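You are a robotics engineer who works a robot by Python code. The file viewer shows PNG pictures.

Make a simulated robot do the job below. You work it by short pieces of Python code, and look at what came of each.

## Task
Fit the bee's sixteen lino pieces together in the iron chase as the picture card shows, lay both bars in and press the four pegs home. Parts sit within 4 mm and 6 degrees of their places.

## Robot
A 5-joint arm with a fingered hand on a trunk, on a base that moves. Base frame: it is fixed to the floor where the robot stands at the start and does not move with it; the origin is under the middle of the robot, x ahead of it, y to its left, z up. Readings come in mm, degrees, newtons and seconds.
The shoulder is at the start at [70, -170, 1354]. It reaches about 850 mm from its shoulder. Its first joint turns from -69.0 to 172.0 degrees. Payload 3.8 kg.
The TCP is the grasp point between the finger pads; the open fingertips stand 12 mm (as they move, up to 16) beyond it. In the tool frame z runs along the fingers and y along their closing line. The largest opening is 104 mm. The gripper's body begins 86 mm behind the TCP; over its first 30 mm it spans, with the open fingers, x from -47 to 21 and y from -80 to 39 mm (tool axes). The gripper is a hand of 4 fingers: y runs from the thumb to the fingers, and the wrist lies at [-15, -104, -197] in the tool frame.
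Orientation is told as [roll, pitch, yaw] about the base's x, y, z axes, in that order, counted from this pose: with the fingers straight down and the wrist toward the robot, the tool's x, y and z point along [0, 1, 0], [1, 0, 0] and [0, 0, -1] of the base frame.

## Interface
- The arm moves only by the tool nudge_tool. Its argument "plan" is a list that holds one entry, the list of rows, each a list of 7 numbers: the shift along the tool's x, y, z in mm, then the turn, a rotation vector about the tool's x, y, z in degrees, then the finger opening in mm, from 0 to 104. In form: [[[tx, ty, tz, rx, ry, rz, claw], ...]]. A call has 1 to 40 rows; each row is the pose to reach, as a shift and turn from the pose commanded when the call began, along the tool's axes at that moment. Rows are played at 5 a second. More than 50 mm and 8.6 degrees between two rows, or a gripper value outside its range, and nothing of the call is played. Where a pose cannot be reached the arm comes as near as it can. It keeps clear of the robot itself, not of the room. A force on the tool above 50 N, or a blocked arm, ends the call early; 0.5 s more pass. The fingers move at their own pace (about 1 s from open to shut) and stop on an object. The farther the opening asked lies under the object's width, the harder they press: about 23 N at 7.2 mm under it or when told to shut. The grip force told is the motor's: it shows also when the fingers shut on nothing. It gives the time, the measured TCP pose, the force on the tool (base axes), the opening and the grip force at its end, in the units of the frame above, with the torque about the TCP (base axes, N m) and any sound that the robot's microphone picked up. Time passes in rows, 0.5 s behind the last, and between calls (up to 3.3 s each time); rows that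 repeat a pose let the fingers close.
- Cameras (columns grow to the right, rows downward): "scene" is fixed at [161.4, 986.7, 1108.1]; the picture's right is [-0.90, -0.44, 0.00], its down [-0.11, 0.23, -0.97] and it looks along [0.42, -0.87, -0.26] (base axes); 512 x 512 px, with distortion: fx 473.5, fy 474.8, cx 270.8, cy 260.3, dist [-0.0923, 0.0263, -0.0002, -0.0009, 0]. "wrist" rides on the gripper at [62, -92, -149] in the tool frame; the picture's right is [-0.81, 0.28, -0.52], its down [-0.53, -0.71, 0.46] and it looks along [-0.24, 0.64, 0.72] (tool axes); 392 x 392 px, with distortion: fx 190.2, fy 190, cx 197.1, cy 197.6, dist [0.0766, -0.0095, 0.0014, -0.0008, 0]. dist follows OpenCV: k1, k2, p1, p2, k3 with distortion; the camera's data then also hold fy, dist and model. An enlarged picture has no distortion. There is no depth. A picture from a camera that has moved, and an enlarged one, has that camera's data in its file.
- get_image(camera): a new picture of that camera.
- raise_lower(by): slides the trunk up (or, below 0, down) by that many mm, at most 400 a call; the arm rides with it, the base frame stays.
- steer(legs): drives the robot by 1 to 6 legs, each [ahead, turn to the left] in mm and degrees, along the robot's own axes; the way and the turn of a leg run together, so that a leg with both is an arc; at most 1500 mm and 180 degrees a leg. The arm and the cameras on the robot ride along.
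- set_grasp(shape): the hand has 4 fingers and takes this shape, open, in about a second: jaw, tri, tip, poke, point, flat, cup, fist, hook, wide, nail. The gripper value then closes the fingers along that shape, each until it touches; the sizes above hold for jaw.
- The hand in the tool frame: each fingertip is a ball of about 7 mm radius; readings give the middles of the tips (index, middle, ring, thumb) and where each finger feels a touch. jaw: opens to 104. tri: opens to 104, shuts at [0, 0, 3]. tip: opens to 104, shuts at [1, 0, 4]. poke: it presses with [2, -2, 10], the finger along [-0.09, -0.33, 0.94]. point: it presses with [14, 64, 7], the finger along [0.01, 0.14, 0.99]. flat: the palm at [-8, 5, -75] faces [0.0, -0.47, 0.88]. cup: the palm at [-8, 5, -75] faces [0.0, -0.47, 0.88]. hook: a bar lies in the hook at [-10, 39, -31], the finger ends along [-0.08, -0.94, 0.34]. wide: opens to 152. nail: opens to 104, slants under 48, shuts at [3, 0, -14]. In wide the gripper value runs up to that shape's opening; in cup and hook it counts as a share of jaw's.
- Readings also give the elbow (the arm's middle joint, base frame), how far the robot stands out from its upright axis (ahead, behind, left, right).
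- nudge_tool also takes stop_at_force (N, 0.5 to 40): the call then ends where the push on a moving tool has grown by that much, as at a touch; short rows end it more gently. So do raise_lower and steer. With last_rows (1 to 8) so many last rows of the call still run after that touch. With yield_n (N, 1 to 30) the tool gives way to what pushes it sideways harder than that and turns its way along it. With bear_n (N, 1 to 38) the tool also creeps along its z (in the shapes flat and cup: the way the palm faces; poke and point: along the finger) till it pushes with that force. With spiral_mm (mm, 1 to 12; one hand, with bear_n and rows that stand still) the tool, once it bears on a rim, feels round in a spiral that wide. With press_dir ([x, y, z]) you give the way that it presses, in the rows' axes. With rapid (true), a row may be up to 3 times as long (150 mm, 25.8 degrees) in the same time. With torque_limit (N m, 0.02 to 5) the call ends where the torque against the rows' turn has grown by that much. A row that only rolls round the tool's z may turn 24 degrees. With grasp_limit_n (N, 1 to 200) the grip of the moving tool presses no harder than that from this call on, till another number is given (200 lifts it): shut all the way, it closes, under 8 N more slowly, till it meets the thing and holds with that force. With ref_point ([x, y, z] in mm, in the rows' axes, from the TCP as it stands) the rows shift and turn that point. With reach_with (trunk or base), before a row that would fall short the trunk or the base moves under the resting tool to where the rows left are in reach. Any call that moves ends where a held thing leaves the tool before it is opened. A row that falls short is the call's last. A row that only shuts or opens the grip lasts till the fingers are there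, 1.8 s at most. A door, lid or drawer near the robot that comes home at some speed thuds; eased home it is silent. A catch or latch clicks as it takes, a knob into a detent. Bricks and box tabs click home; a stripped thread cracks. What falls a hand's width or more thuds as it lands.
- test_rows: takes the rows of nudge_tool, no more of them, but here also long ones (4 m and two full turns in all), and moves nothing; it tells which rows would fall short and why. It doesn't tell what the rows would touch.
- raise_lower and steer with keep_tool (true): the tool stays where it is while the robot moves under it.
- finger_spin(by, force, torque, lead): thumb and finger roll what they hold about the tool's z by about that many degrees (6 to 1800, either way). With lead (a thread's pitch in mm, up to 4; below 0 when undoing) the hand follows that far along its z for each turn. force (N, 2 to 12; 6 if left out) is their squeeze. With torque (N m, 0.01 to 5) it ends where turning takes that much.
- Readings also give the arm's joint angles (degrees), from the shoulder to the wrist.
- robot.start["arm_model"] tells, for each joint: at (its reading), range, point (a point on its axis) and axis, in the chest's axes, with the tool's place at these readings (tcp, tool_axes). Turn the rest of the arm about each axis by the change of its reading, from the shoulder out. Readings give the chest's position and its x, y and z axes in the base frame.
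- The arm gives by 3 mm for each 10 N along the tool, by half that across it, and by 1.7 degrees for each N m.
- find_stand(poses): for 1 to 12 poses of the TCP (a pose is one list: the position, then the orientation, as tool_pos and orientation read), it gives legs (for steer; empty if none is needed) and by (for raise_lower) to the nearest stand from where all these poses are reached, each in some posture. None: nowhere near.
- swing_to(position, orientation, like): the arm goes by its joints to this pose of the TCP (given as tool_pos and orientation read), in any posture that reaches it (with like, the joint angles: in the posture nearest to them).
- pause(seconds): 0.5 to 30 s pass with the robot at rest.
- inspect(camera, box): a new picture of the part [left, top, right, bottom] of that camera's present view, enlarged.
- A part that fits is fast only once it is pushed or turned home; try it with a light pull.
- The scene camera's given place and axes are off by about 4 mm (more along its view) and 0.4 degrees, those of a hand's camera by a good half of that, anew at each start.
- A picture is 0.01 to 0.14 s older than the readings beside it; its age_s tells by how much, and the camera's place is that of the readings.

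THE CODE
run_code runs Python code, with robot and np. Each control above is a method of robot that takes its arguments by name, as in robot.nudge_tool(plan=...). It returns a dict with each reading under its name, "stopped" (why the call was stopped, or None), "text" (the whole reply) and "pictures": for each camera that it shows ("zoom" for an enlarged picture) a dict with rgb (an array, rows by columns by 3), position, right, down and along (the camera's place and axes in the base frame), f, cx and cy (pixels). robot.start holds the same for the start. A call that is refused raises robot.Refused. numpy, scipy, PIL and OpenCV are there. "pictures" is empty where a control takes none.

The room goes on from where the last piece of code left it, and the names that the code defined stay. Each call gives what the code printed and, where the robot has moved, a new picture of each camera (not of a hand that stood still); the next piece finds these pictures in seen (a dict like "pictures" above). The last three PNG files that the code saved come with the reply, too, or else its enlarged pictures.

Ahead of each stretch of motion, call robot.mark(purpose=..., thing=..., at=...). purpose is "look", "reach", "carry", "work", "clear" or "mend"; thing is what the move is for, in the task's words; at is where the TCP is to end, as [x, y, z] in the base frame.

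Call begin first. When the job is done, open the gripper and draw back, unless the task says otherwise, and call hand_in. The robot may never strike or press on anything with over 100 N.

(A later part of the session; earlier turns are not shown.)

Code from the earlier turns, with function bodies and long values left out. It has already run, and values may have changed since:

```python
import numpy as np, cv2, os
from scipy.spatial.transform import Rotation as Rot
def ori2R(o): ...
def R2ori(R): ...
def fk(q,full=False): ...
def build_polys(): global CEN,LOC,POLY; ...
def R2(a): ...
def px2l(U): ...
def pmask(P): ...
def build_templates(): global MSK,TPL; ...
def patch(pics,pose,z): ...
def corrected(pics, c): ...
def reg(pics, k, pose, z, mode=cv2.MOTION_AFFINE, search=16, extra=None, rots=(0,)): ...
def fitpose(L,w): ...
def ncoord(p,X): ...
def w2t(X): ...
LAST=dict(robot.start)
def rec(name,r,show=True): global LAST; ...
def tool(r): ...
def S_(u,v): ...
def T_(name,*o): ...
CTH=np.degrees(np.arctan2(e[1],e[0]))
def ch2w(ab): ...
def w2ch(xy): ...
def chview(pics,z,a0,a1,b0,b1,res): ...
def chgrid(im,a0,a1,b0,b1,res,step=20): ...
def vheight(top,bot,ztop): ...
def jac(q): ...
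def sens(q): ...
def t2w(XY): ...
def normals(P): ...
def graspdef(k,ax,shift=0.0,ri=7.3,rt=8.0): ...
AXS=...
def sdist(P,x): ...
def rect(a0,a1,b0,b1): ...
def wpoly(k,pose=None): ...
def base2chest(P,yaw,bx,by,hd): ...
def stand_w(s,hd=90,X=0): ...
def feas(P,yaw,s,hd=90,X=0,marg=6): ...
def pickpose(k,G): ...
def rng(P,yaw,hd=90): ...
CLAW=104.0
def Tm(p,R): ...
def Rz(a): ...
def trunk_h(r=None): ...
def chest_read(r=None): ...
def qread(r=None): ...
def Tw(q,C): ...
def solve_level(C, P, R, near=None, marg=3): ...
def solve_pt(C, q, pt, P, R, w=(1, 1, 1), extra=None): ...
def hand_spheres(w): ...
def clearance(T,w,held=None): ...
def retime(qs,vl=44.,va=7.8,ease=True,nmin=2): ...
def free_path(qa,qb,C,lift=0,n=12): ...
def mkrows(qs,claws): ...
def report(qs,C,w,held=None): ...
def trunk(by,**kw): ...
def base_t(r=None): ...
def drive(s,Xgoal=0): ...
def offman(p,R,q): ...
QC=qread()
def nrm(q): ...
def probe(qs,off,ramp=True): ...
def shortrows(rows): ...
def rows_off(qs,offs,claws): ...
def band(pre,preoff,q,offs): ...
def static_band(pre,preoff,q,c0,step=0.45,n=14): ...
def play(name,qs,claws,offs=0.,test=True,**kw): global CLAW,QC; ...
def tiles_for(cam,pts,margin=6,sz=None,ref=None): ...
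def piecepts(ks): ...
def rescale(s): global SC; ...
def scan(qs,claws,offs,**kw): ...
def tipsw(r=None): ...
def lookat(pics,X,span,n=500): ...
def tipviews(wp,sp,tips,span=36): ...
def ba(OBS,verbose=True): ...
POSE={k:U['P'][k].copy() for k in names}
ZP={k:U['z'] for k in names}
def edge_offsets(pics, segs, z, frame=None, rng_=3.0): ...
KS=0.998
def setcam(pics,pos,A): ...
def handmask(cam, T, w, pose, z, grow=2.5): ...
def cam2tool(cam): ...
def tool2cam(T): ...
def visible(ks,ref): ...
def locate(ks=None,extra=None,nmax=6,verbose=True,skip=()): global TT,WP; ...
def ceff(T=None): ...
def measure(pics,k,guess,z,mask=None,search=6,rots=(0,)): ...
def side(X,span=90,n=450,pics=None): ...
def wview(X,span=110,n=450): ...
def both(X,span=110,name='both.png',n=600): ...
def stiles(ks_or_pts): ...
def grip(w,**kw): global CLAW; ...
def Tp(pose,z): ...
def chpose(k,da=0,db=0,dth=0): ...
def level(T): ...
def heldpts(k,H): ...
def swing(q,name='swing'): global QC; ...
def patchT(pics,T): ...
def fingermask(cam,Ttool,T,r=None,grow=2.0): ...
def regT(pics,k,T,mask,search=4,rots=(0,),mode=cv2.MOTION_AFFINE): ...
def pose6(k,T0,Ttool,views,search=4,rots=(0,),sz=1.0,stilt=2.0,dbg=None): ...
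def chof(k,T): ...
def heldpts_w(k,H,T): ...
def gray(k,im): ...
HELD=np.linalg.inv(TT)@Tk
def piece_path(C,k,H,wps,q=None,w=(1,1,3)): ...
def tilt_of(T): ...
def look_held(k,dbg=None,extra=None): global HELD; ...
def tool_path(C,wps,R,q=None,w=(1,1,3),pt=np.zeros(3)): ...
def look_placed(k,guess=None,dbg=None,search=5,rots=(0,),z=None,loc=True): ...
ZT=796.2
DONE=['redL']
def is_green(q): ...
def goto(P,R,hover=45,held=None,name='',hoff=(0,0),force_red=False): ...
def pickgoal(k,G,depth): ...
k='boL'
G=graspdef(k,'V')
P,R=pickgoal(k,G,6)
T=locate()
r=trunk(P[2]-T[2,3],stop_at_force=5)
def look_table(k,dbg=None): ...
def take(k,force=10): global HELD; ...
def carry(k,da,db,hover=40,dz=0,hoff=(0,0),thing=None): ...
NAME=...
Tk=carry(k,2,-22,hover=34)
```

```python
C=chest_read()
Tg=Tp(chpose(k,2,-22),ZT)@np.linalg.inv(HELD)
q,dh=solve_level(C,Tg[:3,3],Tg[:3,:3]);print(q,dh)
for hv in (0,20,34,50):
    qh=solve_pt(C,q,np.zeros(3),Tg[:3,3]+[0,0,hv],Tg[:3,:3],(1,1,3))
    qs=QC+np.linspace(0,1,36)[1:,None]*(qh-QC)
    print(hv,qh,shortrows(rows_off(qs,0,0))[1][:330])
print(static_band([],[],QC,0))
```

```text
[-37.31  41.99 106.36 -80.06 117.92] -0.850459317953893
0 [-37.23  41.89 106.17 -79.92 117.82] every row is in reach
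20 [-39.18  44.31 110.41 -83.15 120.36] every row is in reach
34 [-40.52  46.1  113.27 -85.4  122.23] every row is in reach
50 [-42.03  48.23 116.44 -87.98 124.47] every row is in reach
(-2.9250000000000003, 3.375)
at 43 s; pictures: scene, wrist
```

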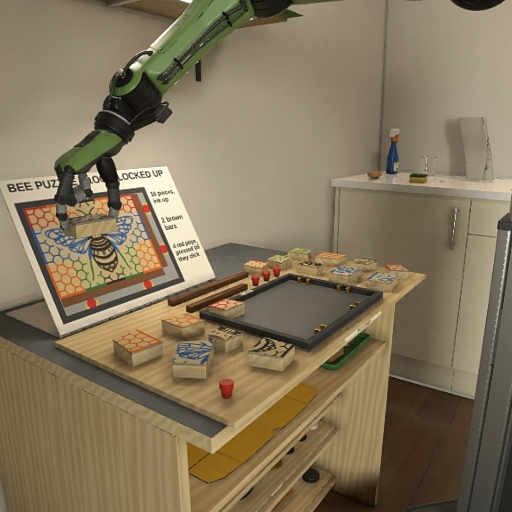

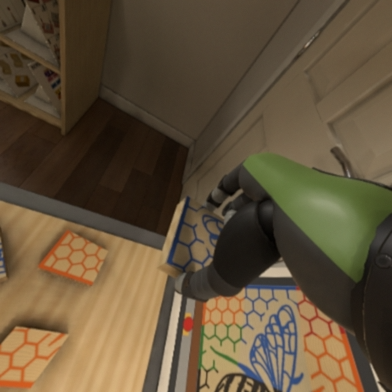

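```python
def swing(q,name='swing',offs=(0,2,-2)):
    global QC
    C=chest_read();like=[float(v) for v in (q[0],q[1],0,q[2],0,q[3],q[4])]
    p,R=fk(q);n=nrm(q)[:3];err=None
    for o in offs:
        T=C@Tm(p+n*o,R)
        try:
            r=robot.swing_to(position=[float(v) for v in T[:3,3]],orientation=[float(v) for v in R2ori(T[:3,:3])],like=like)
        except robot.Refused as e:
            err=e;continue
        rec(name,r);print('  goal',T[:3,3],R2ori(T[:3,:3]),'dq',qread()-q);QC=qread();return r
    raise err
for hv in (46,58,72):
    qh=solve_pt(C,q,np.zeros(3),Tg[:3,3]+[0,0,hv],Tg[:3,:3],(1,1,3))
    try: swing(qh);print('hover',hv);break
    except robot.Refused as e: print(hv,e)
Tk=look_held(k)
_=both(TT[:3,3],span=140)
```

```text
46 it found no way there; nothing moved
58 it found no way there; nothing moved
swing t 46.8 stop None pos [520.4, 286.4, 865.8] ori [2.0, -6.1, -13.5] F [0.2, 0.4, -0.9] w 66.1 ff 9.8
  goal [520.27 286.22 865.81] [  1.99  -6.05 -13.56] dq [ 0.03  0.09  0.17 -0.21  0.04]
hover 72
  skip redL 0.2 1.0
locate [('thor', 0.2), ('orTR', 0.3), ('orBR', 0.4)] tool [520.35 286.08 865.66] [  1.97  -6.16 -13.59] vs reading [-0.05 -0.32 -0.14]
  pose6 boL [(0.989, 0.69), (0.983, 0.85)] delta [ 0.31 -0.03 -0.11  0.38  0.09 -0.02] res 0.8
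  in chase [  2.16 -21.86  71.84   0.15] tilt 6.4 in hand [-0.01  1.37 -2.25]
at 47 s; pictures: scene, wrist, both.png
```

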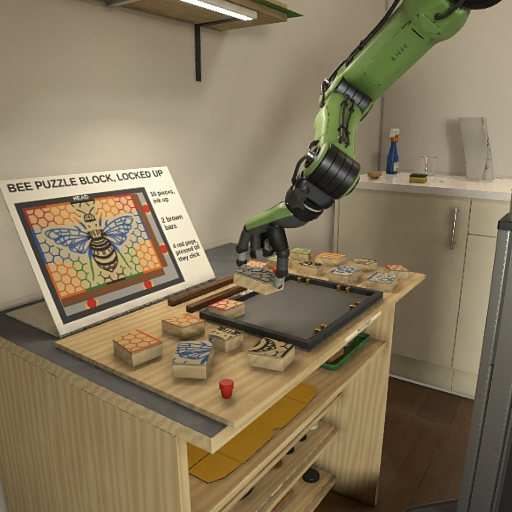

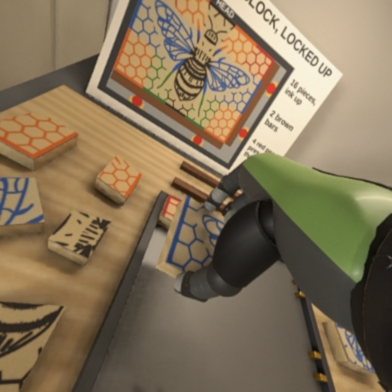

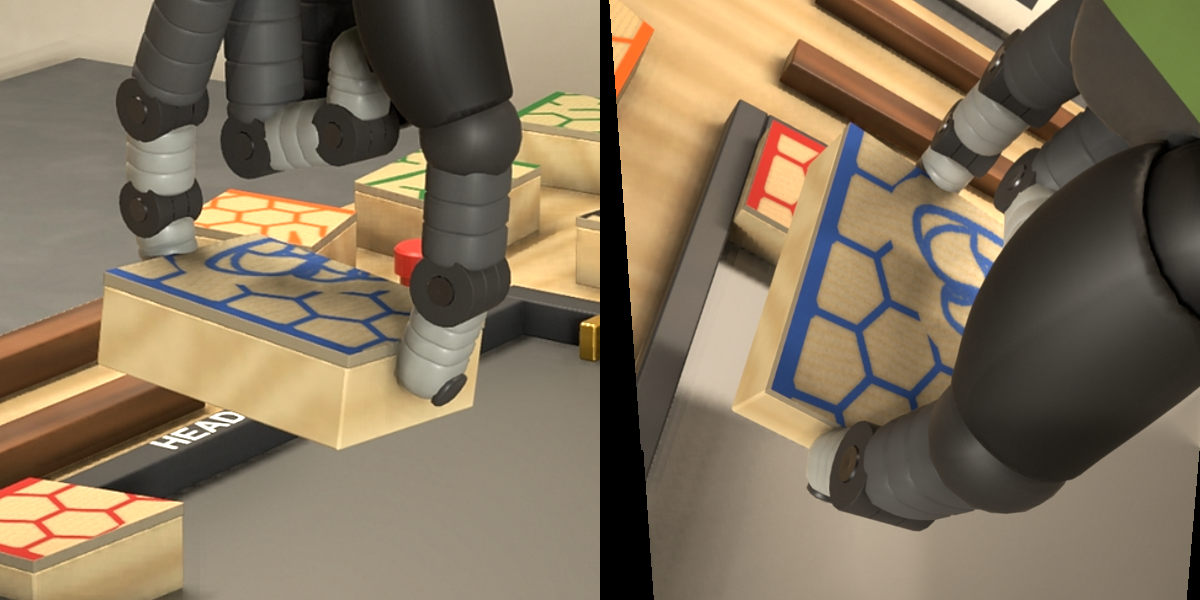

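```python
def ease_z(z0,z1=0,vmax=16,tail=(9,4.5,1.8,0.5)):
    zs=[z1]+[z1+t for t in tail[::-1] if z1+t<z0-3]
    L=z0-zs[-1];n=int(np.ceil((L+vmax*0.5)/vmax))
    v=np.ones(n);v[0]=0.5 if n>1 else 1
    return list(z0-np.cumsum(v)/v.sum()*L)+zs[::-1][1:]
C=ceff();c0=chof(k,Tk)
zs=ease_z(c0[2],-0.3);print(np.round(zs,1))
qs=piece_path(C,k,HELD,[(2+np.clip(z/20,0,1)*1.5,-22,z,0) for z in zs])
print([round(tilt_of(Tw(q_,C)@HELD),1) for q_ in qs])
r=play('down',qs,0);print(r['fingertips'],r['touch'])
Tk=look_held(k)
_=both(TT[:3,3],span=140)
```

```text
[64.8 50.8 36.8 22.7  8.7  4.2  1.5  0.2 -0.3]
[np.float64(5.5), np.float64(4.2), np.float64(2.9), np.float64(1.7), np.float64(0.6), np.float64(0.2), np.float64(0.0), np.float64(0.1), np.float64(0.1)]
down t 49.3 stop None pos [520.1, 287.4, 793.8] ori [-0.5, -0.2, -13.6] F [0.4, 0.3, 2.0] w 65.9 ff 10.1
  dq [ 0.1  -0.04 -0.04 -0.15 -0.2 ]
[[0.2, 39.8, 4.3], [-8.7, -3.2, -57.9], [-24.9, -3.4, -66.2], [0.1, -39.5, 2.7]] [[0.2, 36.0, 4.3], None, None, [-0.1, -34.1, 3.3]]
locate [('thor', 0.2), ('redL', 0.3), ('orTR', 0.2), ('orBR', 0.4)] tool [519.78 286.89 793.58] [ -0.37  -0.13 -13.5 ] vs reading [-0.32 -0.51 -0.22]
  pose6 boL [(0.989, 0.7), (0.988, 0.86)] delta [-0.21 -0.08  0.45  0.07 -0.13  0.45] res 0.8
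  in chase [  1.49 -22.49   0.08   0.47] tilt 0.1 in hand [-0.14  1.19 -2.7 ]
at 49 s; pictures: scene, wrist, both.png
```

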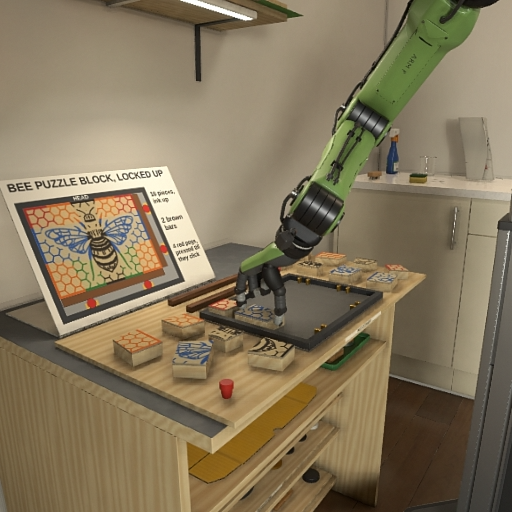

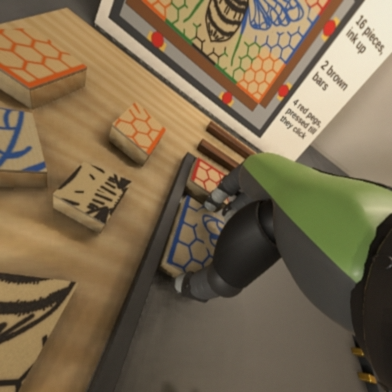

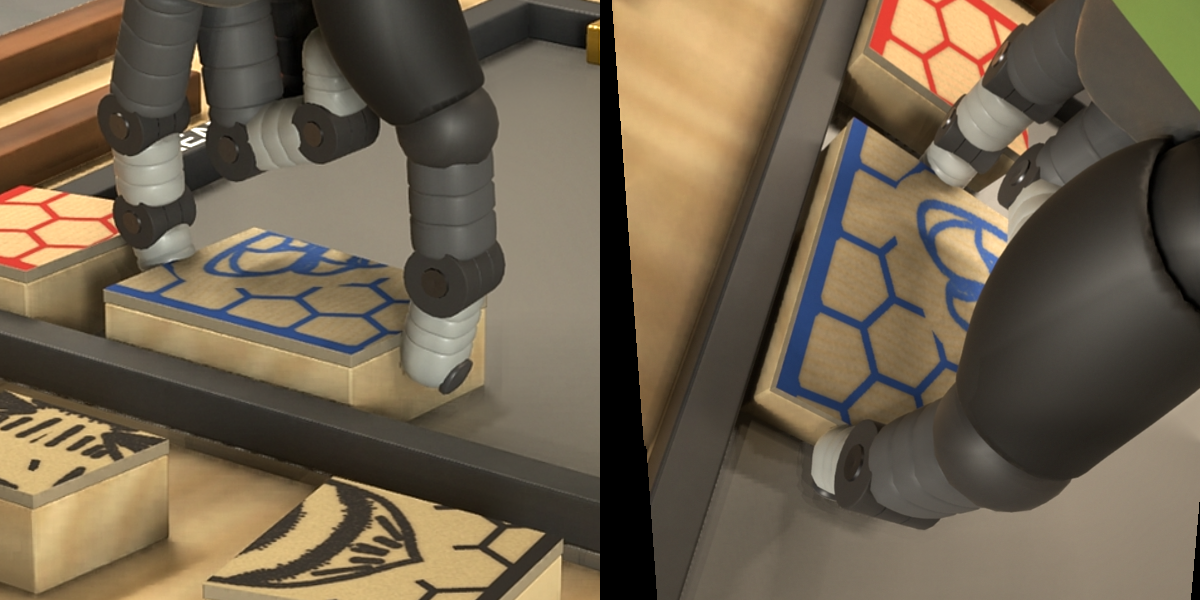

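```python
def pose_of(Tk): return np.r_[Tk[:2,3],np.degrees(np.arctan2(Tk[1,0],Tk[0,0]))]
def face_hit(k,pose,d,lat=0):
    # point of the outline behind the centroid, seen against push direction d (world)
    dl=d@R2(pose[2]);o=np.array([-dl[1],dl[0]])*lat
    t=min((c-n@o)/(-n@dl) for n,c in normals(LOC[k]*KS) if n@dl<-0.2)
    return pose[:2]+R2(pose[2])@(o-dl*t)
def hop(k,Tk,wrel,wpush,goal,depth=5,back=15,lat=0):
    global PUSH
    C=ceff();R=level(TT);P0=TT[:3,3].copy();ps=pose_of(Tk)
    d=goal[:2]-ps[:2];L=np.linalg.norm(d);d/=L
    tip=np.array([0.2,wpush/2+6.8,4.2]);hit=face_hit(k,ps,d,lat)
    P1=np.r_[hit-d*back,ZT-depth]-R@tip
    top=ZT+4.2+7+4.5
    D=P1-P0;wp=[P0+[0,0,(top-P0[2])*.35],np.r_[P0[:2],top-2.5]]+[np.r_[P0[:2]+D[:2]*s,z] for s,z in((.12,top),(.38,top+1),(.68,top+1),(.92,top-1),(1,top-7),(1,P1[2]+2.5),(1,P1[2]))]
    qs=np.r_[[QC],tool_path(C,wp,R)];cl=[wrel]*3+[wpush]*(len(qs)-3)
    print('  tilts',[round(float(np.degrees(np.arccos(-Tw(q_,C)[2,2]))),1) for q_ in qs])
    robot.mark(purpose='work',thing=NAME[k],at=[float(v) for v in P1+np.r_[d*(L+back-11),0]])
    r=play('hop',qs,cl);print('  tips',r['fingertips'][0],r['fingertips'][3],r.get('touch'))
    PUSH=dict(tip=tip,R=R,depth=depth,lat=lat)
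goal=chpose(k,-0.3,-0.5)
hop(k,Tk,76,34,goal)
Tk=look_placed(k,pose_of(Tk))
_=both(TT[:3,3]+TT[:3,1]*25,span=120)
```

```text
tilts [0.4, 0.5, 1.3, 0.7, 1.0, 3.1, 5.1, 6.1, 6.5, 6.7]
hop t 52.2 stop None pos [447.3, 295.4, 795.8] ori [-1.5, 6.6, -13.6] F [0.4, -0.2, -0.2] w 33.9 ff 0.1
  dq [-0.11  0.04 -0.05  0.23  0.16]
  tips [-0.4, 24.7, 3.5] [0.2, -24.8, 2.5] None
locate [('tail', 0.6), ('thor', 0.2), ('biL', 0.5), ('redL', 0.3), ('orTR', 0.3)] tool [446.27 295.08 795.6 ] [ -1.49   6.64 -13.65] vs reading [-1.03 -0.32 -0.2 ]
  pose6 boL [(0.999, 0.66), (0.988, 0.93)] delta [-0.1  -0.14  0.17 -0.02 -0.07  0.  ] res 0.8
  placed boL [  1.64 -22.58   0.17   0.47] tilt 0.1
at 52 s; pictures: scene, wrist, both.png
```

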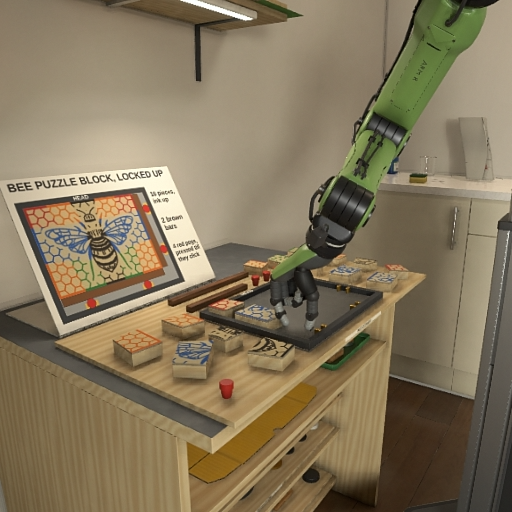

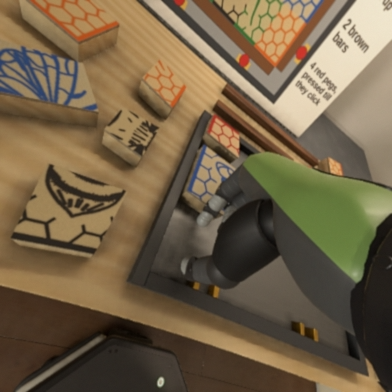

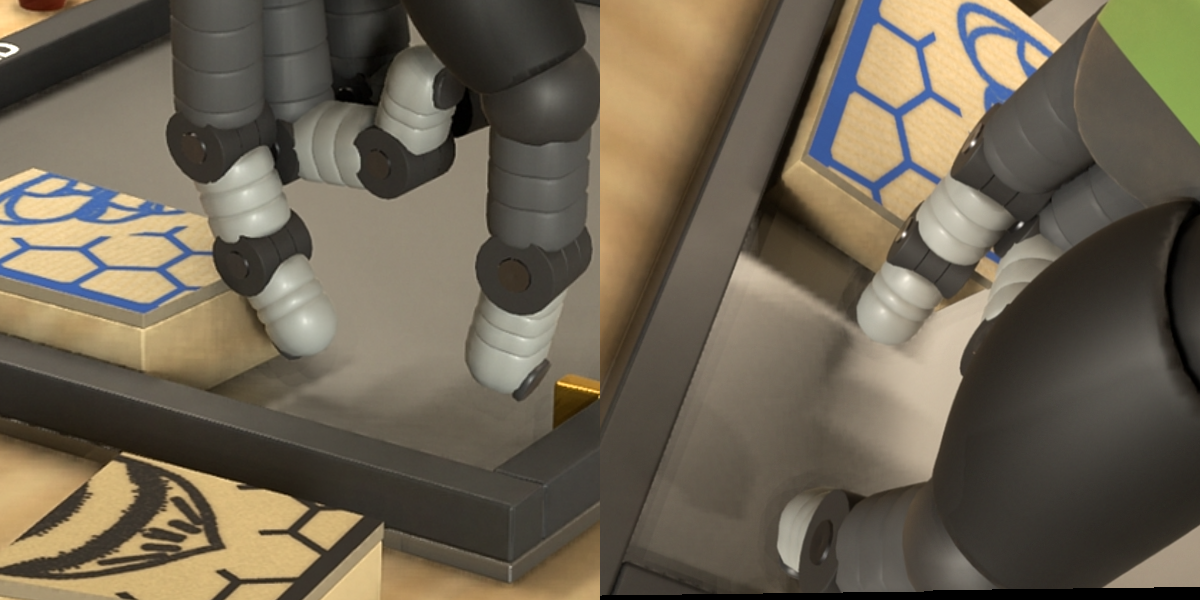

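```python
def push(k,goal,extra,guard=5,step=4.5,claw=None):
    C=ceff();ps=POSE[k];d=goal[:2]-ps[:2];L=np.linalg.norm(d);d/=L
    tip=PUSH['tip'];t0=TT[:3,:3]@tip+TT[:3,3];D=L+extra;n=int(np.ceil(D/step))
    s=np.r_[np.linspace(0,D-1.5,n+1)[1:],D]
    qs=tool_path(C,[t0+np.r_[d*v,0] for v in s],PUSH['R'],pt=tip)
    r=play('push',qs,CLAW if claw is None else claw,stop_at_force=guard);print('  tips',r['fingertips'][0],r['fingertips'][3],r.get('touch'))
    return look_placed(k,goal,search=7,rots=(-4,0,4))
Tk=push(k,goal,2.5)
_=both(TT[:3,3]+TT[:3,1]*45,span=140)
```

```text
push t 54.1 stop None pos [471.2, 293.6, 793.8] ori [-1.0, 4.3, -13.6] F [-0.3, -1.9, 2.0] w 33.7 ff 0.1
  dq [-0.03 -0.   -0.04  0.09  0.01]
  tips [-0.1, 23.4, 3.5] [0.2, -24.8, 2.5] [[0.9, 34.9, -7.5], None, None, None]
locate [('tail', 0.3), ('thor', 0.3), ('biL', 0.3), ('redL', 0.6), ('orTR', 0.2), ('orBR', 0.5)] tool [470.66 293.4  794.07] [ -1.01   4.26 -13.64] vs reading [-0.54 -0.2   0.27]
  pose6 boL [(0.999, 0.63), (0.987, 0.91)] delta [-0.42 -0.89  0.05 -0.01 -0.1   1.41] res 0.6
  placed boL [ 0.64 -0.78  0.05  1.41] tilt 0.1
at 54 s; pictures: scene, wrist, both.png
```

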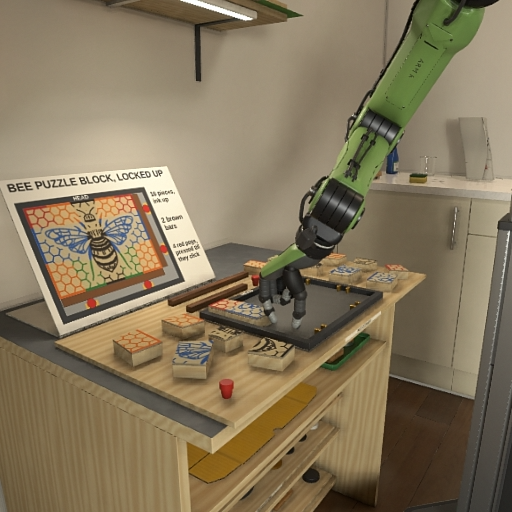

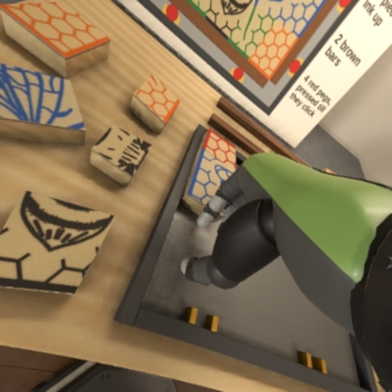

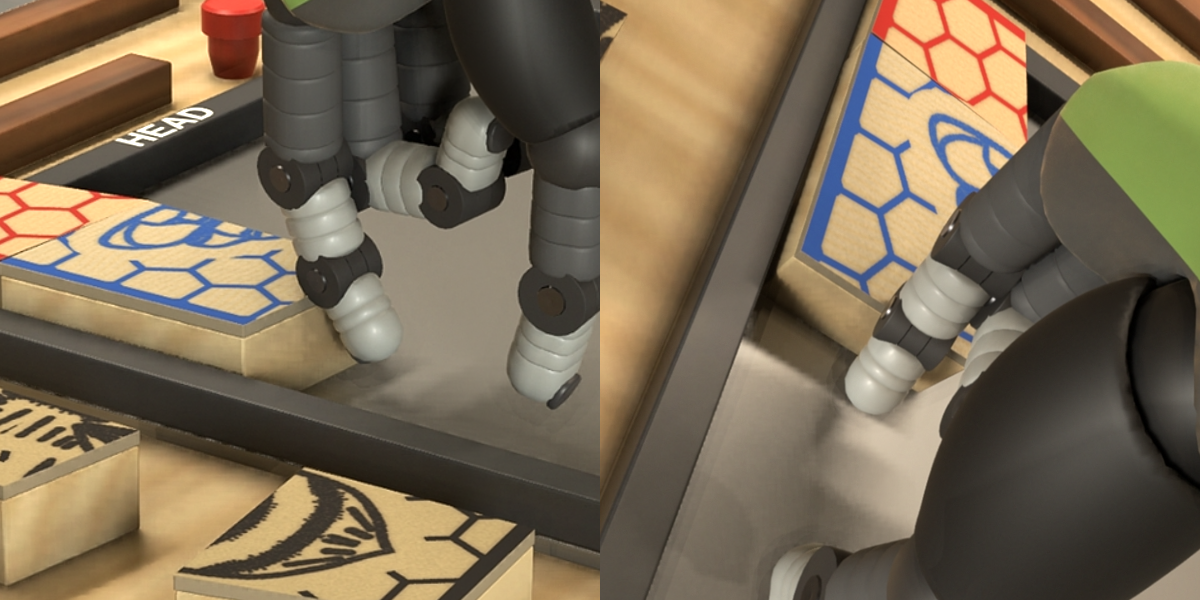

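```python
DONE.append('boL')
def tips_at(w): return np.array([0.2,w/2+6.8,4.1]),np.array([0,-w/2-8,2.8])
def face_n(k,pose,d):
    dl=d@R2(pose[2]);t,n=min((((c)/(-n@dl),tuple(n)) for n,c in normals(LOC[k]*KS) if n@dl<-0.2))
    return R2(pose[2])@np.array(n)
def tiltpush_path(C,q,k,ps,goal,wrel,over=1.5,tdepth=4.5,iclear=3.8,lat=0,step=4.6):
    T0=Tw(q,C);ti,tt=tips_at(wrel);R=level(T0)
    t0=T0[:3,:3]@tt+T0[:3,3];i0=T0[:3,:3]@ti+T0[:3,3]
    d=goal[:2]-ps[:2];L=np.linalg.norm(d);d/=L
    tc=np.r_[face_hit(k,ps,d,lat)+face_n(k,ps,d)*7.5,ZT-tdepth];t1=tc-np.r_[d*2.0,0];zi=ZT+7+iclear
    wp=[(t0+(t1-t0)*s2,i0[2]+(zi-i0[2])*s) for s,s2 in((.15,0),(.45,.15),(.75,.5),(.95,.85),(1,1))]
    D=L+2+over;n=int(np.ceil(D/step))
    wp+=[(t1+np.r_[d*v,0],zi) for v in np.r_[np.linspace(0,D-1.5,n+1)[1:],D]]
    out=[];ang=[]
    for P,z in wp:
        a=np.degrees(np.arcsin(np.clip((z-P[2]+1.3)/(ti[1]-tt[1]),-1,1)))
        Rr=R@Rot.from_euler('x',-a,degrees=True).as_matrix()
        q=solve_pt(C,q,tt,P,Rr,(0.1,1,0.7),extra=lambda T:[((T[:3,:3]@ti+T[:3,3])[2]-z)*10]);out.append(q)
        T=Tw(q,C);ang.append(np.r_[Rot.from_matrix(R.T@T[:3,:3]).as_rotvec(degrees=True),(T[:3,:3]@ti+T[:3,3])[2]-z,np.linalg.norm(T[:3,:3]@tt+T[:3,3]-P)])
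    return np.array(out),np.array(ang)
OFF=dict(orTL=(23,-2),head=(23,-2),orTR=(23,-2),redR=(0,0),biL=(23,-3),thor=(4,-23),abd=(23,-2),biR=(23,-2),boR=(3,-23),orBL=(0,0),grL=(4,-20),tail=(23,-2),grR=(23,-2),orBR=(20,-2))
def stand_eval(k,s,hd,X=0,ax=None,push_=True,only=None):
    G=graspdef(k,ax or AXS[k]);b=stand_w(s,hd,X);C=Tm([b[0],b[1],1354],Rz(b[2]));out={}
    P,R=pickgoal(k,G,6);ps=chpose(k,*OFF[k]);P2=np.r_[ps[:2]+R2(ps[2])@G['c'],ZT-1.8];R_2=ori2R([0,0,CTH+G['g']])
    for nm,(Px,Rx) in dict(pick=(P,R),place=(P2,R_2)).items():
        if only and nm!=only: continue
        a=solve_level(C,Px,Rx,marg=7)
        if a is None or not 1080<1354+a[1]<1440: return None
        q,dh=a;sn=sens(q)
        if np.abs(sn[:2]).max()>1.6 or abs(sn[2])>22: return None
        out[nm]=(q,1354+dh)
    if push_ and 'place' in out and (ax or AXS[k])=='H' and OFF[k][0]>5:
        q,h=out['place'];C[2,3]=h
        qs,ang=tiltpush_path(C,q,k,ps,chpose(k),G['w']+5,step=12);out['ang']=ang
    return out
def show(k,ss,hds,**kw):
    for hd in hds:
        o=[]
        for s in ss:
            e=stand_eval(k,s,hd,**kw)
            if e: o.append('%d:%s%s'%(s,'/'.join('%d%s'%(e[n][1],'g' if is_green(e[n][0]) else '') for n in('pick','place') if n in e),' r%d,%d'%(e['ang'][4,1],e['ang'][-1,1]) if 'ang' in e else ''))
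        print(k,hd,' | '.join(o))
for k in ('orTL','biL','head','orTR'): show(k,range(-400,301,50),(90,80,70))
```

```text
orTL 90 
orTL 80 
orTL 70 150:1329g/1256 r2,-1
biL 90 50:1318g/1342 r9,6 | 100:1347g/1379 r7,5 | 150:1361g/1410 r5,4 | 200:1360g/1433 r4,3
biL 80 250:1332g/1393 r4,3
biL 70 
head 90 -250:1328g/1129 r-1,-8
head 80 -200:1287g/1094 r-4,-8
head 70 
orTR 90 50:1296g/1399 r6,5 | 100:1357g/1421 r4,4 | 150:1399g/1433 r2,2 | 200:1428g/1436 r-7,0
orTR 80 150:1274g/1385 r4,3 | 200:1331g/1398 r3,3 | 250:1370g/1402 r1,2 | 300:1396g/1398 r-1,0
orTR 70 250:1256g/1363 r2,2 | 300:1312g/1368 r1,1
at 54 s; pictures: none, as the robot has not moved
```

```python
X,Y,hd0=base_t();print(X,Y,hd0)
for hd in (76,72,68,64,60,55):
    e=stand_eval('orTL',Y,hd,X,only='pick');e2=stand_eval('orTL',Y,hd,X,only='place')
    print(hd,e and (e['pick'][0].round(),round(e['pick'][1]),sens(e['pick'][0])),'|',e2 and (e2['place'][0].round(),round(e2['place'][1]),e2['ang'][[4,-1],:3].round().tolist()))
e2=stand_eval('orTL',Y,90,X,only='place');print(e2)
for k in ('thor','abd','biR','redR','boR','grL','tail','orBR'): show(k,range(-450,301,50),(90,))
show('redR',range(-450,301,50),(90,80),ax='H')
for k in ('orBL','grR'): show(k,range(-450,301,50),(80,70,60,50),only='pick');show(k,range(-450,301,50),(90,80,70,60),only='place')
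```

```text
3.406463958878892 168.3639391416608 90.09027530802052
76 None | (array([-59.,  79.,  85.,  21.,  57.]), 1297, [[-13.0, 3.0, -3.0], [-13.0, 1.0, -1.0]])
72 (array([-46.,  57.,  64., -11., 103.]), 1366, array([ 1.25, -1.3 , 16.23, -3.23,  1.89])) | (array([-59.,  84.,  89.,  19.,  59.]), 1278, [[-13.0, 3.0, -3.0], [-13.0, -0.0, 0.0]])
68 (array([-52.,  66.,  74., -16., 110.]), 1331, array([ 1.09, -0.75,  9.56, -3.28,  2.01])) | (array([-58.,  90.,  92.,  17.,  62.]), 1257, [[-13.0, 3.0, -3.0], [-13.0, -2.0, 2.0]])
64 (array([-56.,  74.,  81., -20., 116.]), 1302, array([ 0.88, -0.41,  4.87, -2.55,  1.58])) | (array([-57.,  96.,  95.,  16.,  65.]), 1234, [[-13.0, 2.0, -2.0], [-13.0, -3.0, 4.0]])
60 (array([-59.,  83.,  86., -22., 122.]), 1278, array([ 0.69, -0.23,  1.77, -1.58,  0.96])) | (array([-55., 103.,  98.,  16.,  68.]), 1208, [[-13.0, 1.0, -1.0], [-13.0, -6.0, 6.0]])
55 None | (array([-52., 111., 101.,  17.,  73.]), 1170, [[-13.0, 0.0, -0.0], [-13.0, -15.0, 4.0]])
{'place': (array([-57.64,  60.18,  68.28,  29.84,  50.52]), np.float64(1355.384827075929)), 'ang': array([[ -2.  ,   0.6 ,  -0.65,  -0.  ,   0.  ],
       [ -5.99,   1.58,  -1.8 ,  -0.  ,   0.  ],
       [ -9.98,   2.33,  -2.79,  -0.  ,   0.  ],
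       [-12.65,   2.73,  -3.4 ,  -0.  ,   0.  ],
       [-13.31,   2.85,  -3.59,  -0.  ,   0.  ],
       [-13.33,   2.61,  -3.3 ,  -0.  ,   0.  ],
       [-13.34,   2.35,  -2.97,  -0.  ,   0.  ],
       [-13.35,   2.06,  -2.61,  -0.  ,   0.  ],
       [-13.35,   2.  ,  -2.54,  -0.  ,   0.  ]])}
thor 90 -100:1082/1307g | -50:1127/1337g | 0:1166/1353g | 50:1203/1357g | 100:1240/1347g
abd 90 -300:1399g/1105 r-5,-7 | -250:1419g/1147 r-8,-9 | -200:1428g/1184 r-6,19 | -150:1426g/1221 r-10,0 | -100:1408g/1258 r11,6
biR 90 -350:1282g/1084 r-4,-7 | -300:1316g/1136 r1,-10 | -250:1334g/1180 r4,-25 | -200:1340g/1220 r8,0 | -150:1332g/1257 r9,3
redR 90 
boR 90 -250:1288/1253g | -200:1327/1298g | -150:1361/1324g | -100:1388/1337g
grL 90 
tail 90 -50:1107/1289 r12,8 | 0:1145/1333 r9,6 | 50:1180/1373 r6,5 | 100:1216/1407 r4,3 | 150:1254/1432 r3,3
orBR 90 
redR 90 
redR 80 
orBL 80 -350:1385 | -300:1427
orBL 70 -250:1389g
orBL 60 -150:1349g | -100:1420g
orBL 50 0:1391g
orBL 90 -200:1081 | -150:1124 | -100:1161 | -50:1196 | 0:1233 | 50:1271 | 100:1312 | 150:1350 | 200:1384 | 250:1411 | 300:1430
orBL 80 -50:1119 | 0:1160 | 50:1198 | 100:1238 | 150:1279 | 200:1316 | 250:1348
orBL 70 50:1116 | 100:1163 | 150:1208 | 200:1250
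orBL 60 150:1126 | 200:1179 | 250:1225
grR 80 
grR 70 -200:1361
grR 60 -100:1378g | -50:1403
grR 50 0:1357g | 50:1393 | 100:1404
grR 90 -400:1093 r-4,-4 | -350:1126 r-6,-6 | -300:1153 r-8,-8 | -250:1180 r-6,-3 | -200:1209 r-7,-2 | -150:1245 r-5,-6 | -100:1290 r14,10 | -50:1341 r9,7 | 0:1390 r6,5 | 50:1430 r5,4
grR 80 -250:1111 r-7,-7 | -200:1142 r-10,-10 | -150:1173 r-4,14 | -100:1210 r-8,-7 | -50:1253 r-6,10 | 0:1301 r11,7 | 50:1345 r7,5 | 100:1381 r5,4 | 150:1408 r3,3 | 200:1426 r2,2 | 250:1436 r2,2 | 300:1438 r0,1
grR 70 -150:1094 r-10,-4 | -100:1135 r0,23 | -50:1177 r-10,3 | 0:1222 r-9,-8 | 50:1269 r12,6 | 100:1311 r8,4
grR 60 -50:1092 r1,30 | 0:1145 r-7,14 | 50:1195 r-11,-6 | 100:1243 r-9,5
at 54 s; pictures: none, as the robot has not moved
```

```python
def retreat_green(back,up=45,claw=None,thing=''):
    C=ceff();P0=TT[:3,3].copy();b=np.r_[back,0]
    wp=[P0+b*0.6+[0,0,1],P0+b+[0,0,8],P0+b+[0,0,up*.45],P0+b+[0,0,up*.8],P0+b+[0,0,up]]
    qs=tool_path(C,wp,level(TT));claw=CLAW if claw is None else claw
    robot.mark(purpose='clear',thing=thing,at=[float(v) for v in wp[-1]])
    return play('retreat',qs,[CLAW]*3+[claw]*2)
def turn_to(hd):
    r=rec('steer',robot.steer(legs=[[0.,float(hd-base_t()[2])]]));print('  base',base_t())
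def goto(P,R,hover=45,held=None,name='',force_red=False):
    P=np.array(P,float);C=chest_read();q,dh=solve_level(C,P,R)
    green=is_green(q) and not force_red
    if green: up=dh
    else: up=dh+hover
    print('goto',name,'green' if green else 'red','q',q.round(),'trunk',round(up,1),'sens',sens(q))
    assert trunk_h()+up<1485
    def cand(hv):
        if green:
            C2=C.copy();C2[2,3]+=dh;return solve_pt(C2,q,np.zeros(3),P+[0,0,hv],R,(1,1,3))
        return q
    def low(qh,z):
        Cs=C.copy();Cs[2,3]+=z
        cl=np.array([clearance(Tw(q_,Cs),CLAW if held is None else LAST['gripper_width'],held) for q_ in QC+np.linspace(0,1,16)[:,None]*(qh-QC)]);return cl.min(0)
    raised=0
    if green:
        pre=max(up,0)
        hvs=[h for h in (hover,hover+12,hover+25,hover+40,hover+60) if low(cand(h),pre)[0]>ZT+6 and low(cand(h),pre)[1]>20]
        assert hvs,'path too low'
        if pre>3: trunk(pre);raised=pre
        for h in hvs:
            try: swing(cand(h),offs=(0,));break
            except robot.Refused as e: print('  hover',h,e)
        else: raise Exception('no swing')
    else:
        pre=max(up,0)
        while low(q,pre)[0]<ZT+8: pre+=5
        assert low(q,pre)[1]>20
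        if pre>3: trunk(pre);raised=pre
        swing(q)
    rest=up-raised
    if rest<-3 and (green or rest<-20): trunk(rest)
    return green
retreat_green(-TT[:2,1]*4,45,63,NAME['boL'])
k='orTL';G=graspdef(k,'H');P,R=pickgoal(k,G,6);P=P+R[:,1]*1.5
robot.mark(purpose='reach',thing=NAME[k],at=[float(v) for v in P])
turn_to(65)
goto(P,R,30,name=k)
T=locate();print(P-T[:3,3],R2ori(R))
_=both(P,span=140)
```

```text
retreat t 55.6 stop None pos [467.1, 295.3, 841.2] ori [-0.4, 1.5, -13.5] F [0.3, 0.6, -0.2] w 63.8 ff 0.1
  dq [-0.13  0.08  0.4  -0.19  0.1 ]
steer t 57.4 stop None pos [478.7, 94.1, 840.0] ori [-0.3, 1.4, -38.8] F [-0.6, 0.3, 0.2] w 63.8 ff 0.2
  base [  3.95 168.75  64.75]
goto orTL red q [-55.  73.  80. -19. 115.] trunk -13.6 sens [ 0.91 -0.46  5.49 -2.68  1.66]
trunk 10.0 t 58.1 stop None pos [478.6, 94.3, 850.7] ori [-0.3, 1.3, -38.7] F [0.0, 0.2, -0.1] w 63.8 ff 0.0
swing t 61.0 stop None pos [686.3, -9.3, 844.5] ori [0.2, -0.1, 5.2] F [0.1, -0.3, -0.4] w 63.8 ff 0.1
  goal [685.17  -9.55 843.9 ] [ 0.   -0.    5.45] dq [-0.27  0.38  0.1  -0.09  0.73]
trunk -23.6 t 62.0 stop None pos [684.3, -9.7, 820.0] ori [0.2, -0.1, 5.2] F [0.1, 0.0, 0.2] w 63.8 ff 0.0
locate [('orTL', 0.3), ('grL', 0.3), ('grR', 0.3)] tool [685.39  -9.82 819.96] [0.14 0.03 5.17] vs reading [ 1.09 -0.12 -0.04]
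[ -1.01   0.36 -29.67] [0.   0.   5.38]
at 62 s; pictures: scene, wrist, both.png
```

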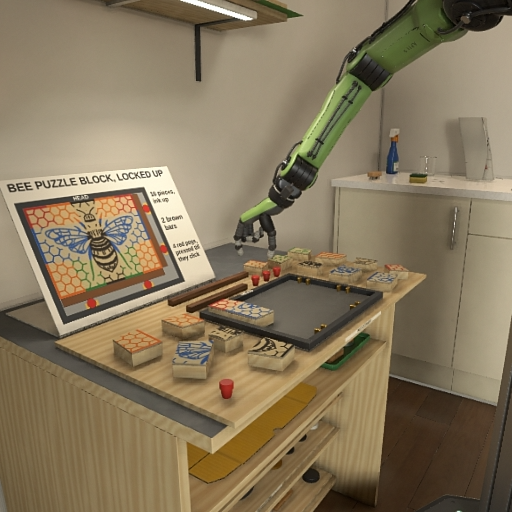

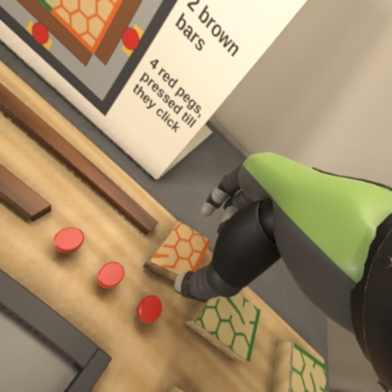

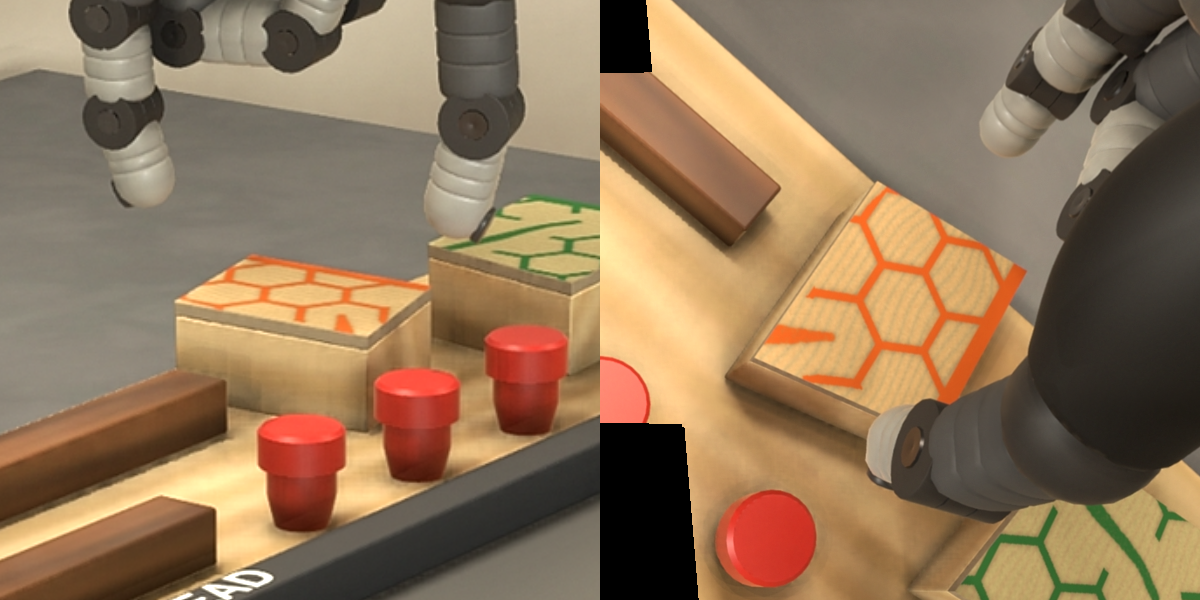

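```python
def goto(P,R,hover=45,held=None,name='',force_red=False):
    P=np.array(P,float);C=chest_read();q,dh=solve_level(C,P,R)
    green=is_green(q) and not force_red
    up=dh if green else dh+hover
    print('goto',name,'green' if green else 'red','q',q.round(),'trunk',round(up,1),'sens',sens(q))
    assert trunk_h()+up<1485
    def cand(hv):
        C2=C.copy();C2[2,3]+=dh;return solve_pt(C2,q,np.zeros(3),P+[0,0,hv],R,(1,1,3))
    def low(qh,z):
        Cs=C.copy();Cs[2,3]+=z
        cl=np.array([clearance(Tw(q_,Cs),CLAW if held is None else LAST['gripper_width'],held) for q_ in QC+np.linspace(0,1,16)[:,None]*(qh-QC)]);return cl.min(0)
    raised=0
    if green:
        pre=max(up,0)
        while low(cand(hover+60),pre)[0]<ZT+8: pre+=5
        hvs=[h for h in (hover,hover+12,hover+25,hover+40,hover+60) if low(cand(h),pre)[0]>ZT+6 and low(cand(h),pre)[1]>20]
        assert hvs,'path too low'
        if pre>3: trunk(pre);raised=pre
        for h in hvs:
            try: swing(cand(h),offs=(0,));break
            except robot.Refused as e: print('  hover',h,e)
        else: raise Exception('no swing')
    else:
        pre=max(up,0)
        while low(q,pre)[0]<ZT+8: pre+=5
        assert low(q,pre)[1]>20
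        if pre>3: trunk(pre);raised=pre
        swing(q)
    rest=up-raised
    if rest<-3 and (green or rest<-30): trunk(rest)
    return green
trunk(P[2]-T[2,3],stop_at_force=5)
take(k)
Tk=carry(k,*OFF[k],hover=68)
_=both(TT[:3,3]-[0,0,30],span=160)
```

```text
trunk -29.7 t 64.3 stop None pos [684.9, -10.0, 789.9] ori [0.2, -0.2, 5.3] F [0.7, 0.0, 0.4] w 63.8 ff 0.1
grip t 65.8 stop None pos [685.0, -9.8, 789.9] ori [0.3, -0.2, 5.3] F [-0.7, -0.7, -0.4] w 45.6 ff 9.6
  tips [-0.2, 28.3, 3.5] [0.4, -32.2, 3.1] touch [[0.4, 24.1, 3.9], None, None, [-0.1, -25.5, 2.4]]
locate [('grL', 0.3)] tool [685.18 -10.26 789.86] [ 0.11 -0.09  5.32] vs reading [ 0.18 -0.46 -0.04]
  pose6 orTL [(0.969, 0.73), (0.95, 0.93)] delta [ 0.19  0.39  0.37  0.05 -0.44  0.45] res 1.5
  in hand [ 1.24 -2.26 -2.6 ] tilt 0.4
Traceback (most recent call last):
  File "code58", line 34, in <module>
    take(k)
    ~~~~^^^
  File "code49", line 8, in take
    assert abs(r['gripper_width']-G['w'])<6 and n
           ^^^^^^^^^^^^^^^^^^^^^^^^^^^^^^^^^^^^^^
AssertionError
at 66 s; pictures: scene, wrist, 658_zoom.png, 659_zoom.png, 661_zoom.png
```

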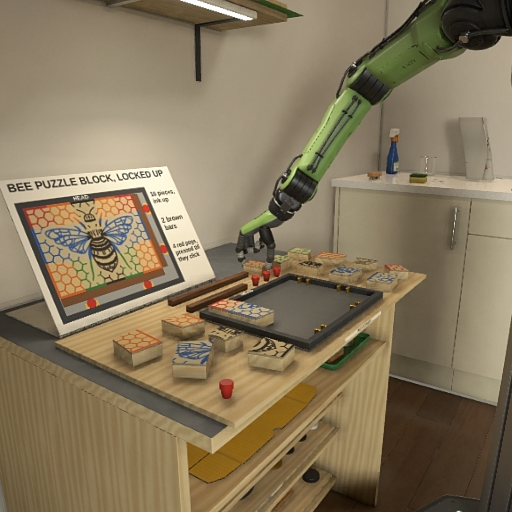

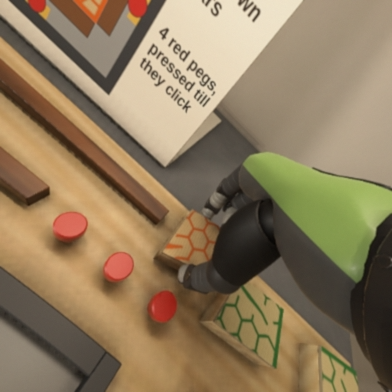

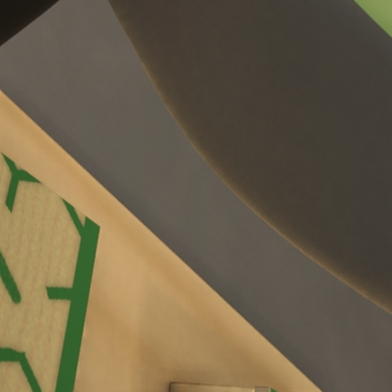

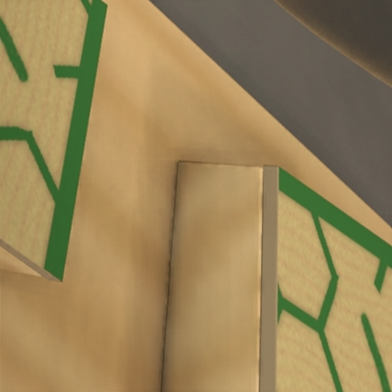

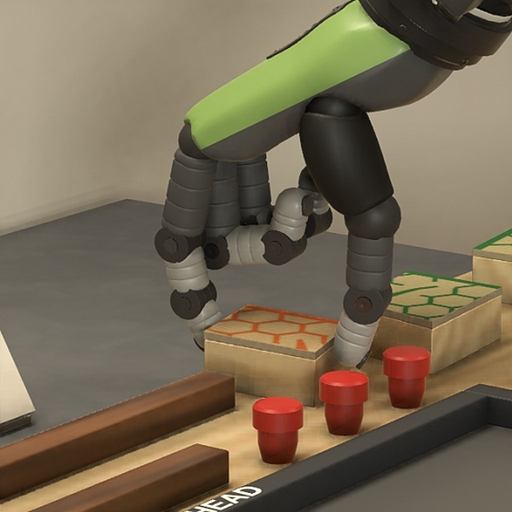

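```python
def take(k,force=10):
    global HELD
    r=grip(0,grasp_limit_n=force)
    T0=Tp(POSE[k],ZP[k]);e=piecepts([k]);locate(skip=[k],extra=e)
    Tk,n=pose6(k,T0,TT,[WP,stiles(e)],search=8,rots=(-4,0,4),sz=.5,stilt=1.5)
    HELD=np.linalg.inv(TT)@Tk;print('  in hand',HELD[:3,3],'tilt',round(tilt_of(Tk),1))
    assert -9<r['gripper_width']-G['w']<3 and n
Tk=carry(k,*OFF[k],hover=38)
_=both(TT[:3,3]-[0,0,30],span=160)
```

```text
Traceback (most recent call last):
  File "code59", line 9, in <module>
    Tk=carry(k,*OFF[k],hover=38)
  File "code49", line 12, in carry
    g=goto(Tg[:3,3],Tg[:3,:3],hover,held=heldpts(k,HELD),name=k,hoff=hoff)
TypeError: goto() got an unexpected keyword argument 'hoff'
at 66 s; pictures: none, as the robot has not moved
```

```python
def carry(k,da,db,hover=40,dz=0,thing=None):
    Tg=Tp(chpose(k,da,db),ZT+dz)@np.linalg.inv(HELD)
    robot.mark(purpose='carry',thing=thing or NAME[k],at=[float(v) for v in Tg[:3,3]])
    g=goto(Tg[:3,3],Tg[:3,:3],hover,held=heldpts(k,HELD),name=k)
    return look_held(k)
Tk=carry(k,*OFF[k],hover=38)
_=both(TT[:3,3]-[0,0,30],span=160)
```

```text
goto orTL red q [-57.  96.  95.  16.  65.] trunk -31.2 sens [ 0.69 -0.02 -0.43  1.55 -0.78]
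trunk 35.0 t 66.9 stop None pos [684.5, -9.5, 825.6] ori [0.3, -0.1, 5.2] F [-0.6, 0.3, -0.2] w 44.2 ff 9.5
swing t 68.8 stop None pos [584.5, 205.7, 897.1] ori [0.1, 0.2, 92.7] F [0.6, 0.5, 0.5] w 44.2 ff 10.2
  goal [584.8  205.11 897.83] [ 0.1   0.35 92.5 ] dq [-0.01  0.08  0.17 -0.02 -0.14]
trunk -66.2 t 70.1 stop None pos [585.6, 205.1, 832.8] ori [0.0, 0.3, 92.5] F [0.1, -0.6, -0.3] w 44.2 ff 10.0
locate [('boL', 2.0), ('thor', 0.9), ('tail', 0.2), ('biL', 0.3)] tool [583.95 205.01 830.93] [ 0.06  0.34 92.37] vs reading [-1.65 -0.09 -1.87]
  pose6 orTL [(0.958, 0.73), (0.972, 0.64)] delta [ 0.12  0.39 -0.37 -0.46 -0.35 -0.12] res 1.6
  in chase [23.78 -3.03 36.98 -0.24] tilt 0.6 in hand [ 1.11 -1.88 -2.23]
at 70 s; pictures: scene, wrist, both.png
```

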